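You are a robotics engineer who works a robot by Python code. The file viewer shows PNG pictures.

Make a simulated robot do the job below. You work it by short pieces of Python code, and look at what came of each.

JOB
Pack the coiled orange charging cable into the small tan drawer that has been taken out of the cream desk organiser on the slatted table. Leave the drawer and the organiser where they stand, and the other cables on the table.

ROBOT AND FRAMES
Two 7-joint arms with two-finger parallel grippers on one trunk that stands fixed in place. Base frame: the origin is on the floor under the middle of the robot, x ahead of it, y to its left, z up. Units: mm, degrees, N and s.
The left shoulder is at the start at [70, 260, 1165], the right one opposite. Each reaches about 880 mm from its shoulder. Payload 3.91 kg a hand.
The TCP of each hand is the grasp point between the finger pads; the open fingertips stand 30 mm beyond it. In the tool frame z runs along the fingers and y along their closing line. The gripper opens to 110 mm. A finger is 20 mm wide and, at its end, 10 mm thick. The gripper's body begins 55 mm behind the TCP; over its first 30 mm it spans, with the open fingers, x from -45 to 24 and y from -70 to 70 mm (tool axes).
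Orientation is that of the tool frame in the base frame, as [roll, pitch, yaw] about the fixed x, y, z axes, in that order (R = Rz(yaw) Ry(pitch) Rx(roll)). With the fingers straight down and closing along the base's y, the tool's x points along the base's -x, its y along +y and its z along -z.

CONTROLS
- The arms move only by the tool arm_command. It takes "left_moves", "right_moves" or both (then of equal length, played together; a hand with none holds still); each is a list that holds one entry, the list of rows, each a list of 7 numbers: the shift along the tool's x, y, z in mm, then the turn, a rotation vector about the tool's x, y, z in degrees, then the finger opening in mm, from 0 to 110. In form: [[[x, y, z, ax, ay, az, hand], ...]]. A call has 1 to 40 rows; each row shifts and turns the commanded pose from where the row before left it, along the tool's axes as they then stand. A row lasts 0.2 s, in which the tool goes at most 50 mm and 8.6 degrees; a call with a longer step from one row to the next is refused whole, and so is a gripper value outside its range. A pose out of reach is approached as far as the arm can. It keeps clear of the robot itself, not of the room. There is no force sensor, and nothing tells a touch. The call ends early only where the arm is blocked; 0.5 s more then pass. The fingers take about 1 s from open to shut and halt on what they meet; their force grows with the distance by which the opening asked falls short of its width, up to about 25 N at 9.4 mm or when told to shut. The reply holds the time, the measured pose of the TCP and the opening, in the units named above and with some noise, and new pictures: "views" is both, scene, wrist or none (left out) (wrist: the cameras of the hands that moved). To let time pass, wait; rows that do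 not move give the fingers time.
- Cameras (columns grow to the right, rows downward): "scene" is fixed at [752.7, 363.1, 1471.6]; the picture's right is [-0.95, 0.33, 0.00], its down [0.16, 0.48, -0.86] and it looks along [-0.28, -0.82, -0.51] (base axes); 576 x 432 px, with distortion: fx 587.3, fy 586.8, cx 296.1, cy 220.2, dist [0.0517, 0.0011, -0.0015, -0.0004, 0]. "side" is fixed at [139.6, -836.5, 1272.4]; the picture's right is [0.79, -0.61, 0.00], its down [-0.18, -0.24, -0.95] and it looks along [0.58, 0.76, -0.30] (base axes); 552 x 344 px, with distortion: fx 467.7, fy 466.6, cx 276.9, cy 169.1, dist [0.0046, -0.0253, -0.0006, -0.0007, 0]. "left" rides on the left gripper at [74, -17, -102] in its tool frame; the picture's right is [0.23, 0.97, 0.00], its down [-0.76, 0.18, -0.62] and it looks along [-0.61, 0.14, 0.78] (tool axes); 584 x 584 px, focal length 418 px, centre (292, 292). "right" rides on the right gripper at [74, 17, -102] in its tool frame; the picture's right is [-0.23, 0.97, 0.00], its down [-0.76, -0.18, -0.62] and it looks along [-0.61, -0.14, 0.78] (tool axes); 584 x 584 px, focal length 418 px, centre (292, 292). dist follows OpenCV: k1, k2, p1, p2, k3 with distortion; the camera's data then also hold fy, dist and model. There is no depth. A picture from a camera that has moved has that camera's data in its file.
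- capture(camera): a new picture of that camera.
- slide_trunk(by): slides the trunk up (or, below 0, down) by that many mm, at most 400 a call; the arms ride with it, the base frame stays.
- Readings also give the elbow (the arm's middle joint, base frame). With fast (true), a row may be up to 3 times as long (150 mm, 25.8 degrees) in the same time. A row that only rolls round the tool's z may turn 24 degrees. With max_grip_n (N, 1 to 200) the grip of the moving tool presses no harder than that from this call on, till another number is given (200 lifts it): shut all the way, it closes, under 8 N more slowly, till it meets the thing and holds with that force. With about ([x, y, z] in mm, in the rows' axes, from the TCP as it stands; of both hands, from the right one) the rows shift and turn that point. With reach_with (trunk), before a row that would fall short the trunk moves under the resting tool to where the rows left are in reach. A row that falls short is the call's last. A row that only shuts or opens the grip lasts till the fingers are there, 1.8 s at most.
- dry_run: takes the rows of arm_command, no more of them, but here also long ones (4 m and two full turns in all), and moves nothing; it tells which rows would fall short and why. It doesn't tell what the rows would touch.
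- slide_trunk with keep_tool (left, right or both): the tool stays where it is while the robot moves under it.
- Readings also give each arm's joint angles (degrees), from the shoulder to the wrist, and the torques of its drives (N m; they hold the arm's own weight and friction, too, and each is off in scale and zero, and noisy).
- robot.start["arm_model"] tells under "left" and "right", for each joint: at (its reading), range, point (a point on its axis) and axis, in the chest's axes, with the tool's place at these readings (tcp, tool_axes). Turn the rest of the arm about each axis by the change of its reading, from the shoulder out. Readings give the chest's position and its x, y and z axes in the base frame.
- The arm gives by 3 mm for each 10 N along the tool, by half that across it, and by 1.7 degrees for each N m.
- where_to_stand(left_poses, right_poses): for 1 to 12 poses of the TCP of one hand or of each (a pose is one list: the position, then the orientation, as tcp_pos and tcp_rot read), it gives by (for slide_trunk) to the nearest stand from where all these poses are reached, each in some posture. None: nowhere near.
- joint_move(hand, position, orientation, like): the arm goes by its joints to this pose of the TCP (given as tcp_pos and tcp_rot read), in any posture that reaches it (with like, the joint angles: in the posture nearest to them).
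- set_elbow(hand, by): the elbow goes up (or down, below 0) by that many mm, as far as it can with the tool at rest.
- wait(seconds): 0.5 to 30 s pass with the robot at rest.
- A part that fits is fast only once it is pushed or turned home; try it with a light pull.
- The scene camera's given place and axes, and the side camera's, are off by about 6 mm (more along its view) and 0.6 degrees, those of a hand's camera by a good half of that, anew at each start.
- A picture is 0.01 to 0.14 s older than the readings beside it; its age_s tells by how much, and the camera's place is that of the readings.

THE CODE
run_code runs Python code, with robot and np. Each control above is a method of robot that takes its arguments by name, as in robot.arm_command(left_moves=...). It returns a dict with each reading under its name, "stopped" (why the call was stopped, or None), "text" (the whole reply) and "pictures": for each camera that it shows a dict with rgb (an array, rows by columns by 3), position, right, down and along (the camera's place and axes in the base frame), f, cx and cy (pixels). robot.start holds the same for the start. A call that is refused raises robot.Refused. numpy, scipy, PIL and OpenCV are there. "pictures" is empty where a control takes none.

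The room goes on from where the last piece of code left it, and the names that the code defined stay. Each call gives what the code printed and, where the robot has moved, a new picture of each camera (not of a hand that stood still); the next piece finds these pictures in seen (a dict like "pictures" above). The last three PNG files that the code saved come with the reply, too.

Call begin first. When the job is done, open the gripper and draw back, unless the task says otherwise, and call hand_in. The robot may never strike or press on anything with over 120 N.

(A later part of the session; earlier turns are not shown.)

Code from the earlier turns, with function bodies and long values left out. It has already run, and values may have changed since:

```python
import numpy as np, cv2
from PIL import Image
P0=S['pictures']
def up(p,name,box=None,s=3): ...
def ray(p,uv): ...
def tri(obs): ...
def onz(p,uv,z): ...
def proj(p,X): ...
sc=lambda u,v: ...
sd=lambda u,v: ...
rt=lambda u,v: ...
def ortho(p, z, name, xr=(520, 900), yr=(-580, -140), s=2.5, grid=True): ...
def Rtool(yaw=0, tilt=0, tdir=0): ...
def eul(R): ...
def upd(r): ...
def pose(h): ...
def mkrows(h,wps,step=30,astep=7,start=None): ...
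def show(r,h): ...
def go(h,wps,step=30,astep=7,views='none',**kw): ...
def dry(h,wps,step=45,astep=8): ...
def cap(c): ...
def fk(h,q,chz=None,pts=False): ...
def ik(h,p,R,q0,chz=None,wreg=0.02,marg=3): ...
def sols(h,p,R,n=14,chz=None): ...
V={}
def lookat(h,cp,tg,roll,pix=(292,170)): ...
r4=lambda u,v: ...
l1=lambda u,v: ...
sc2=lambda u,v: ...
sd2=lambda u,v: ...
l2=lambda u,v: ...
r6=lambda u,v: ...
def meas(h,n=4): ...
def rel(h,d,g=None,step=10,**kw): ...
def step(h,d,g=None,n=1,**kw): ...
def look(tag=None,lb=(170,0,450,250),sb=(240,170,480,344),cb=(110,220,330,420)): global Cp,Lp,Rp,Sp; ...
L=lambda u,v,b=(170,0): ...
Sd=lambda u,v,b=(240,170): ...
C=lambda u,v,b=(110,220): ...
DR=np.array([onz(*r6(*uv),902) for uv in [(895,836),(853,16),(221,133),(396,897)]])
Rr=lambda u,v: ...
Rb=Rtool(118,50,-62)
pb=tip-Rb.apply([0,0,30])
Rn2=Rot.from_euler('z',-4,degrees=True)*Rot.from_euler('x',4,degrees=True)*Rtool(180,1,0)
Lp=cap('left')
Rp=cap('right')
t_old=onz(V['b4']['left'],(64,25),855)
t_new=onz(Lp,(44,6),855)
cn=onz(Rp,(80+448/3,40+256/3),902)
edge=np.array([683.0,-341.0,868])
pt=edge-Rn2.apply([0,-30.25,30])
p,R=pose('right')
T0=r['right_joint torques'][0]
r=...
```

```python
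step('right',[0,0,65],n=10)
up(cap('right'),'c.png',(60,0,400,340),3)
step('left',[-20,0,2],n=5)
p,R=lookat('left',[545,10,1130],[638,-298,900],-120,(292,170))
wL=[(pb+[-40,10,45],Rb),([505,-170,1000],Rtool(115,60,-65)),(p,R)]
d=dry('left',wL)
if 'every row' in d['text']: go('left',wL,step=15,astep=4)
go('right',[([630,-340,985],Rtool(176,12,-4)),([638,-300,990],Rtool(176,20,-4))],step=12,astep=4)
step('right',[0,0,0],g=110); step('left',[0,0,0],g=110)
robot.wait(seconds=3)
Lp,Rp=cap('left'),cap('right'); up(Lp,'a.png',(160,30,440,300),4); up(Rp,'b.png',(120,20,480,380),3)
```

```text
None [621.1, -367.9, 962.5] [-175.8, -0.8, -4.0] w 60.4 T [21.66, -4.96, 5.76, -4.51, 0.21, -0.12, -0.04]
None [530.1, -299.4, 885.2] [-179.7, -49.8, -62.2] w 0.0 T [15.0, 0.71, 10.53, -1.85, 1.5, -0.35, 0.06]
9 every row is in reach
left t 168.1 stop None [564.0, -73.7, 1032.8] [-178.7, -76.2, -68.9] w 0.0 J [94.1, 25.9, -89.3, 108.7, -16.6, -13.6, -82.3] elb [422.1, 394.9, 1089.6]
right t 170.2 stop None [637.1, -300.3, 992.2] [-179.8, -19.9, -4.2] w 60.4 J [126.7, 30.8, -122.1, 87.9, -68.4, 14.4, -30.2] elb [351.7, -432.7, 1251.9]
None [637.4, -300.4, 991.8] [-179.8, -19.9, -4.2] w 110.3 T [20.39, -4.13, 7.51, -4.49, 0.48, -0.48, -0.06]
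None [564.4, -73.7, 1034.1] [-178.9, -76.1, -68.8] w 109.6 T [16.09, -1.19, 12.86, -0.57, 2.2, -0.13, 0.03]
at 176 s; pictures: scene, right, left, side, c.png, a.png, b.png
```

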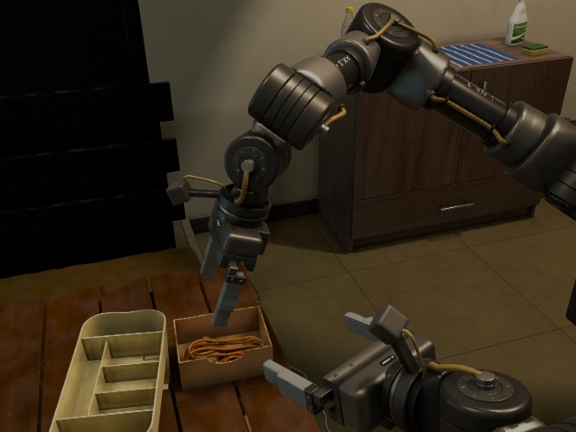

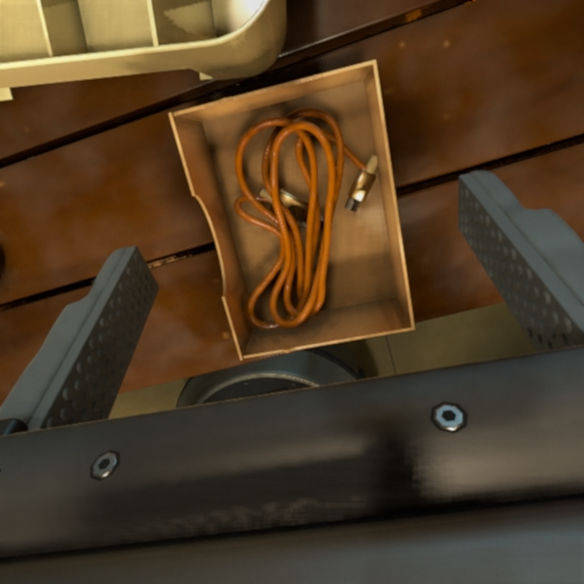

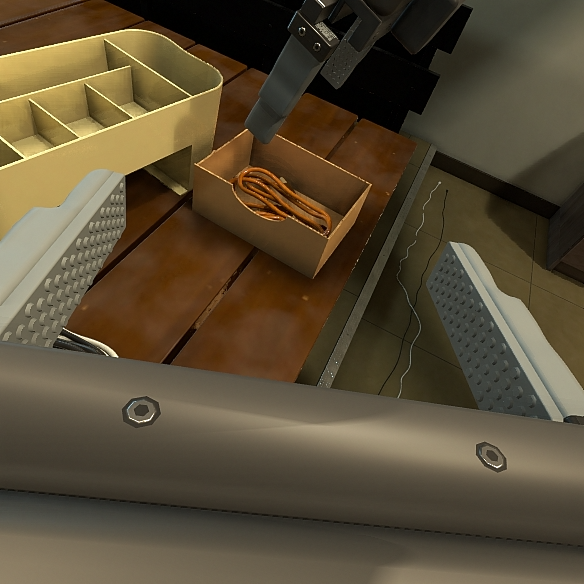

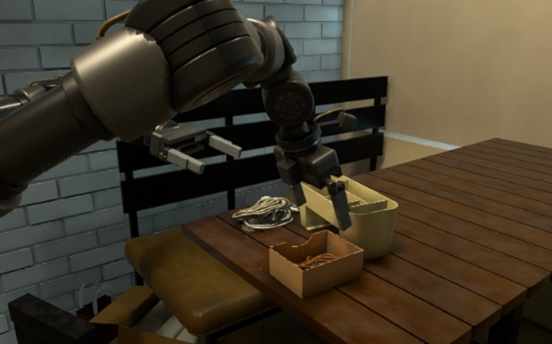

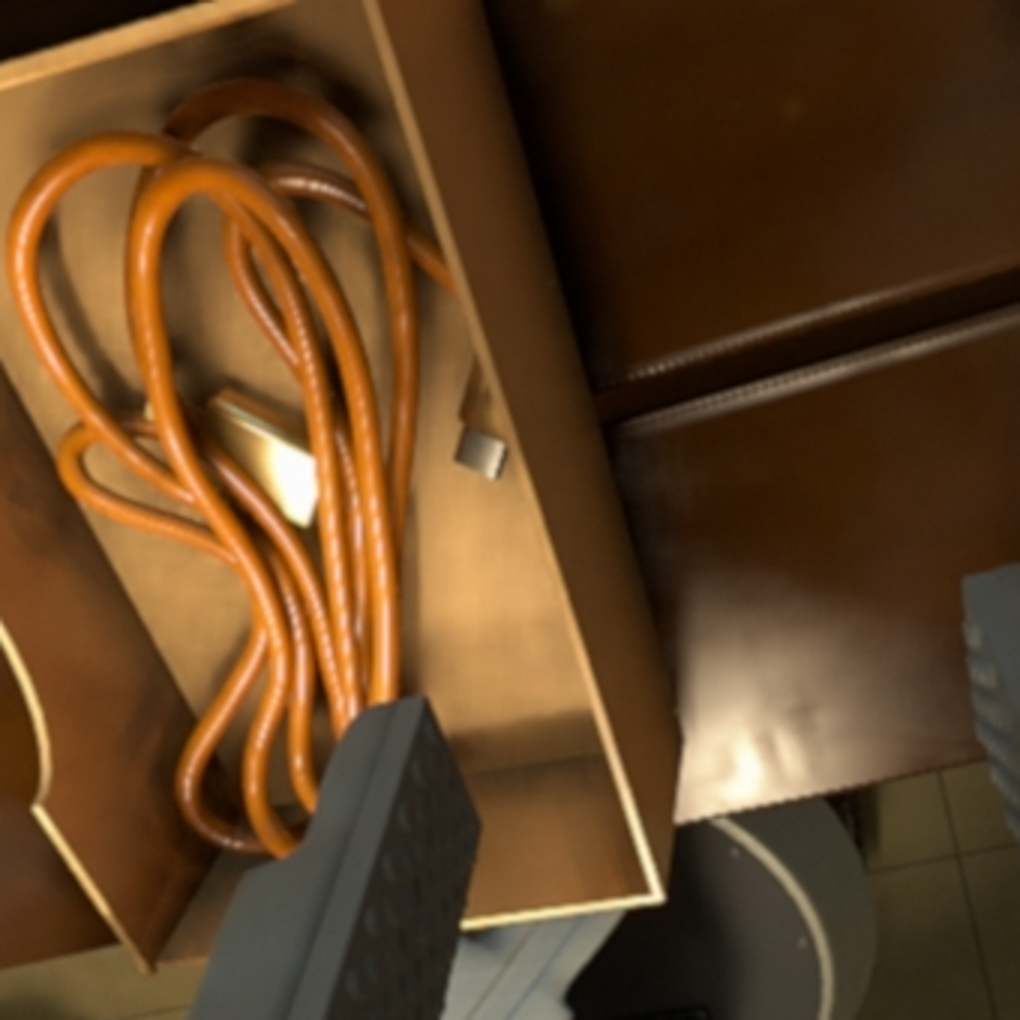

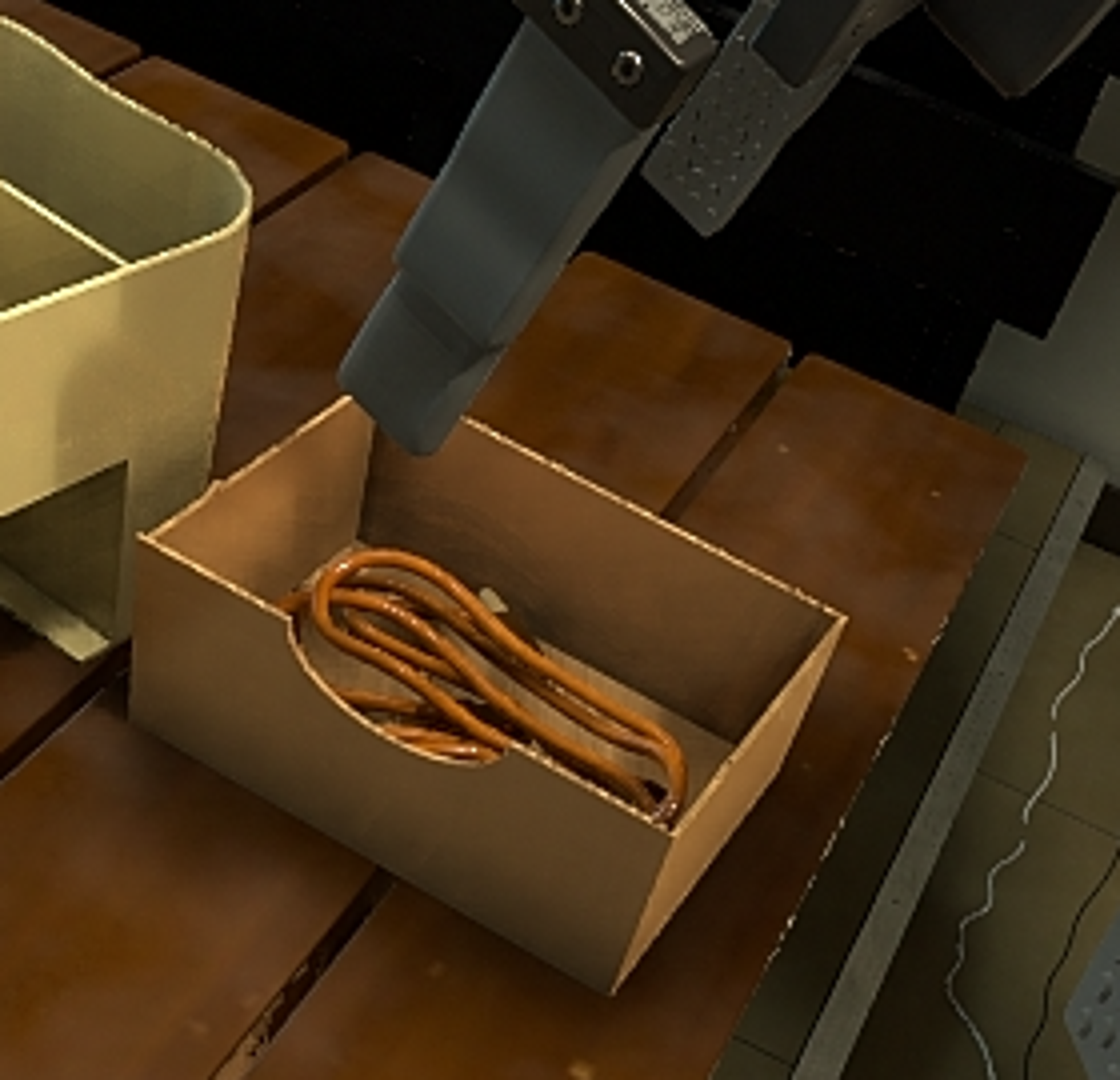

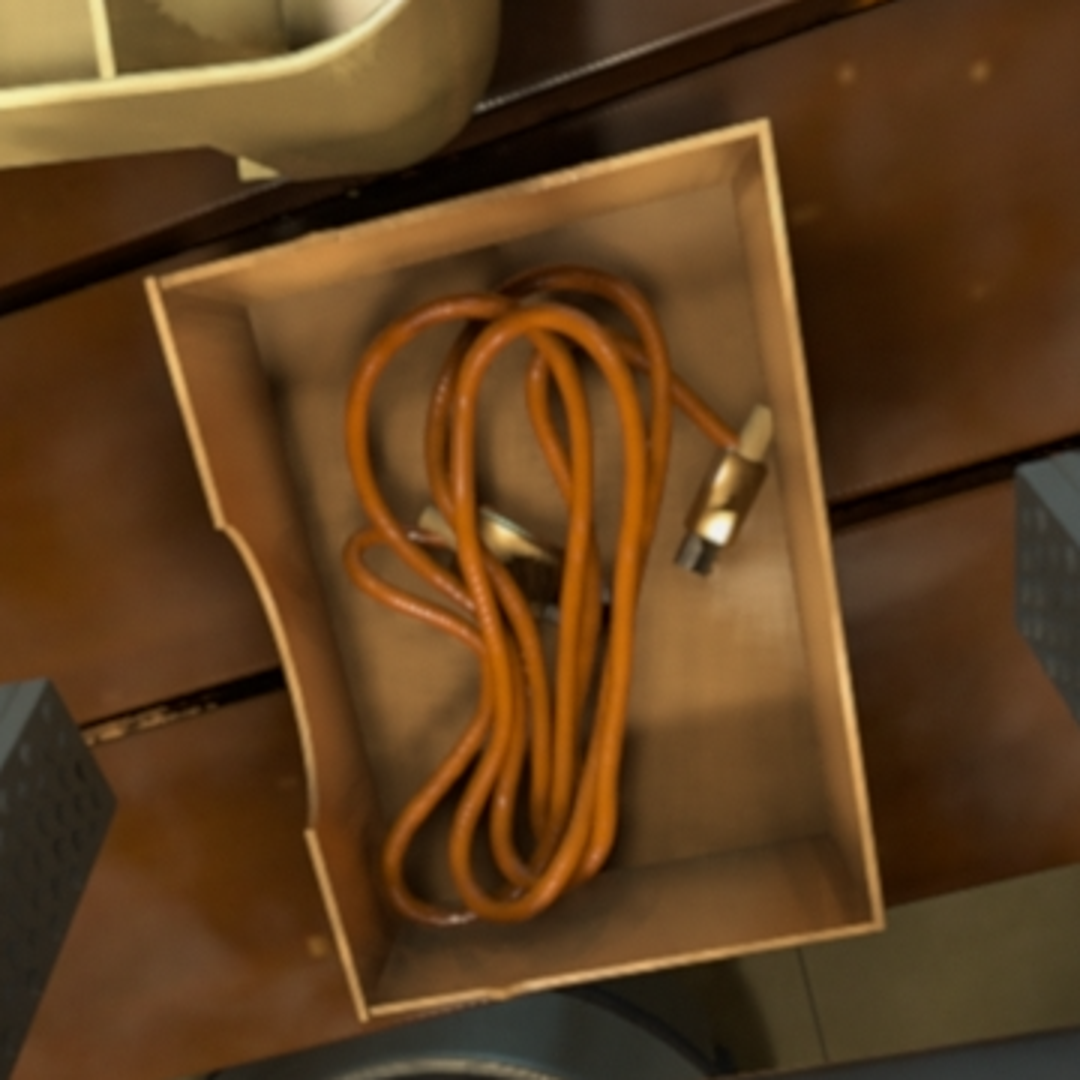

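```python
b=(160,30)
print('top loop near',tri([Rr(530,900),L(678,790,b)]),'top loop far',tri([Rr(550,316),L(345,568,b)]))
now=np.array([onz(*Rr(*uv),902) for uv in [(877,924),(763,125),(152,284),(365,1014)]]); print(now, 'shift since its own move',(now-DR).mean(0))
w=[([590,-340,1060],Rtool(176,20,-4)),([540,-400,1110],Rtool(178,25,-2))]
if 'every row' in dry('right',w)['text']: go('right',w,step=20)
p,R=pose('left'); w=[(p+[-30,70,40],R)]
if 'every row' in dry('left',w)['text']: go('left',w,step=20)
A=cap('left'); robot.wait(seconds=10); B=cap('left')
u=proj(B,[638,-298,880])[0].astype(int); bx=(max(0,u[0]-110),max(0,u[1]-90),u[0]+110,u[1]+90)
im=np.hstack([np.array(Image.fromarray(X['rgb'].astype(np.uint8)).crop(bx).resize((660,540),Image.BICUBIC)) for X in (A,B)]); Image.fromarray(im).save('a.png')
Sp=cap('side')
im=np.vstack([np.array(Image.fromarray(X['rgb'].astype(np.uint8)).crop((200,160,480,330)).resize((840,510),Image.BICUBIC)) for X in (P0['side'],Sp)]); Image.fromarray(im).save('b.png')
```

```text
top loop near (array([ 583.4, -276.5,  881.5]), [np.float64(1.9), np.float64(1.9)]) top loop far (array([ 685.9, -309.7,  867.5]), [np.float64(1.1), np.float64(1.1)])
[[ 569.4 -339.5  902. ]
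 [ 698.7 -348.6  902. ]
 [ 705.3 -252.7  902. ]
 [ 574.9 -244.1  902. ]] shift since its own move [-0.15  2.5   0.  ]
6 every row is in reach
right t 178.5 stop None [543.3, -398.5, 1107.9] [179.9, -25.1, -2.3] w 110.3 J [148.9, 46.3, -125.3, 100.2, -77.4, 19.9, -39.0] elb [228.8, -516.0, 1293.7]
2 every row is in reach
left t 179.9 stop None [533.3, -1.7, 1075.4] [-178.8, -76.3, -68.8] w 109.6 J [100.3, 37.5, -87.8, 118.9, -20.0, -10.2, -75.9] elb [383.0, 467.8, 1120.2]
at 190 s; pictures: scene, right, left, side, a.png, b.png
```

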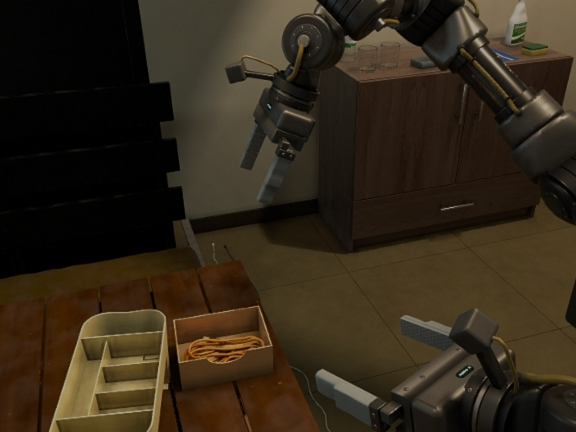

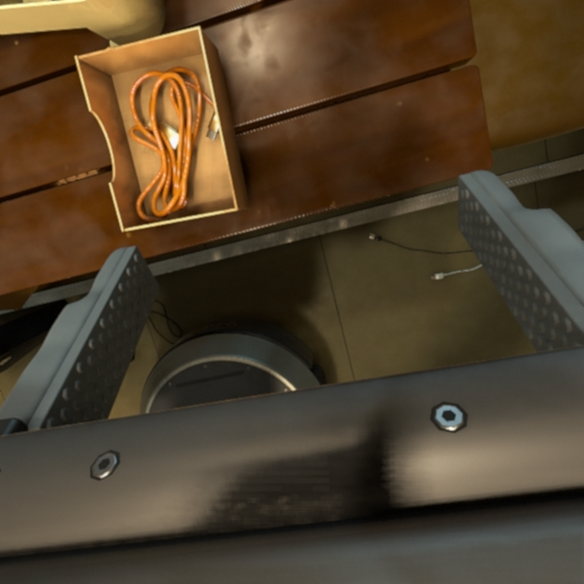

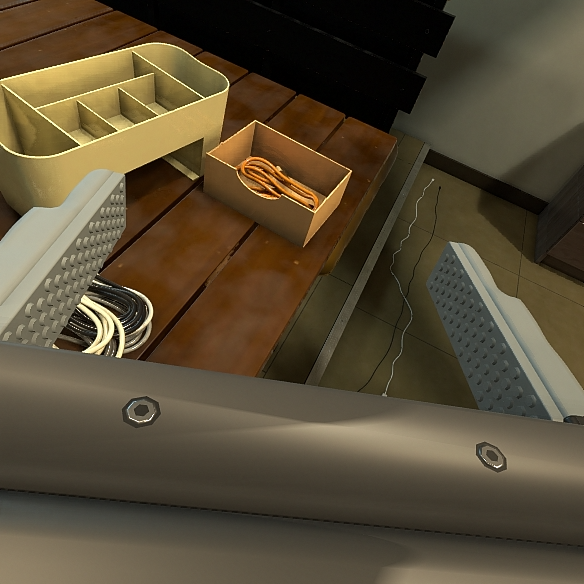

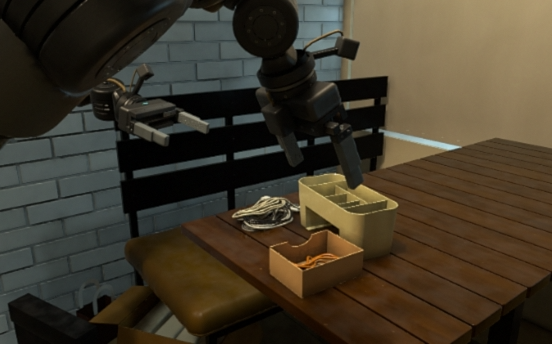

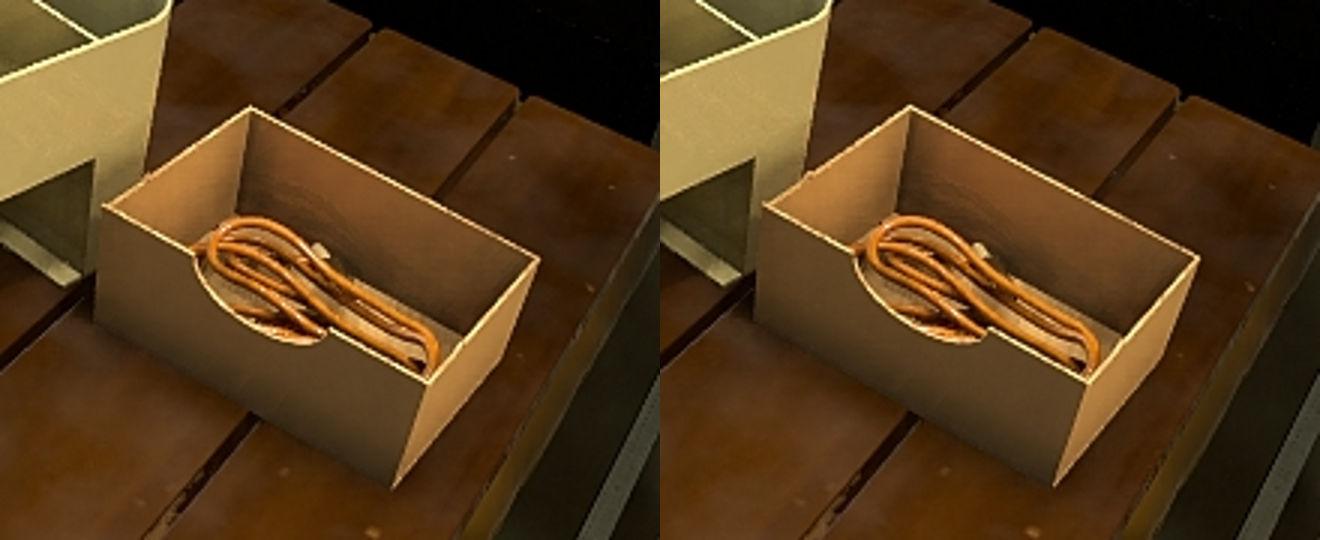

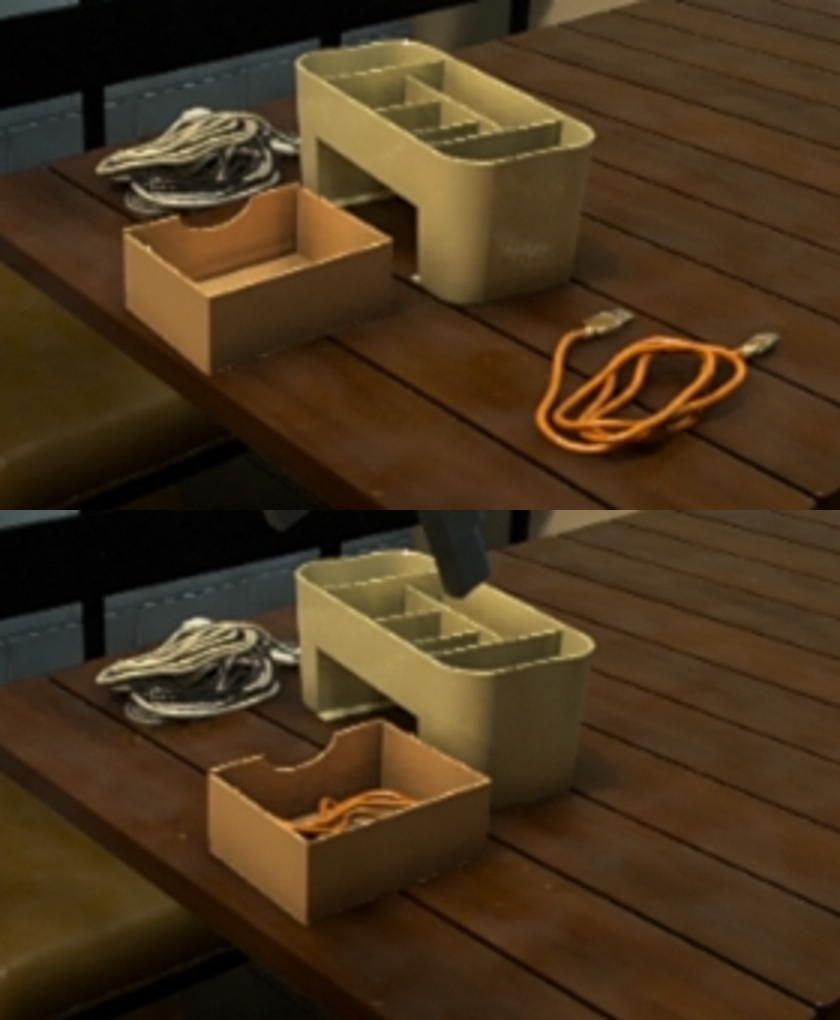

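Request:
hand_in()

```text
Handed in.
```

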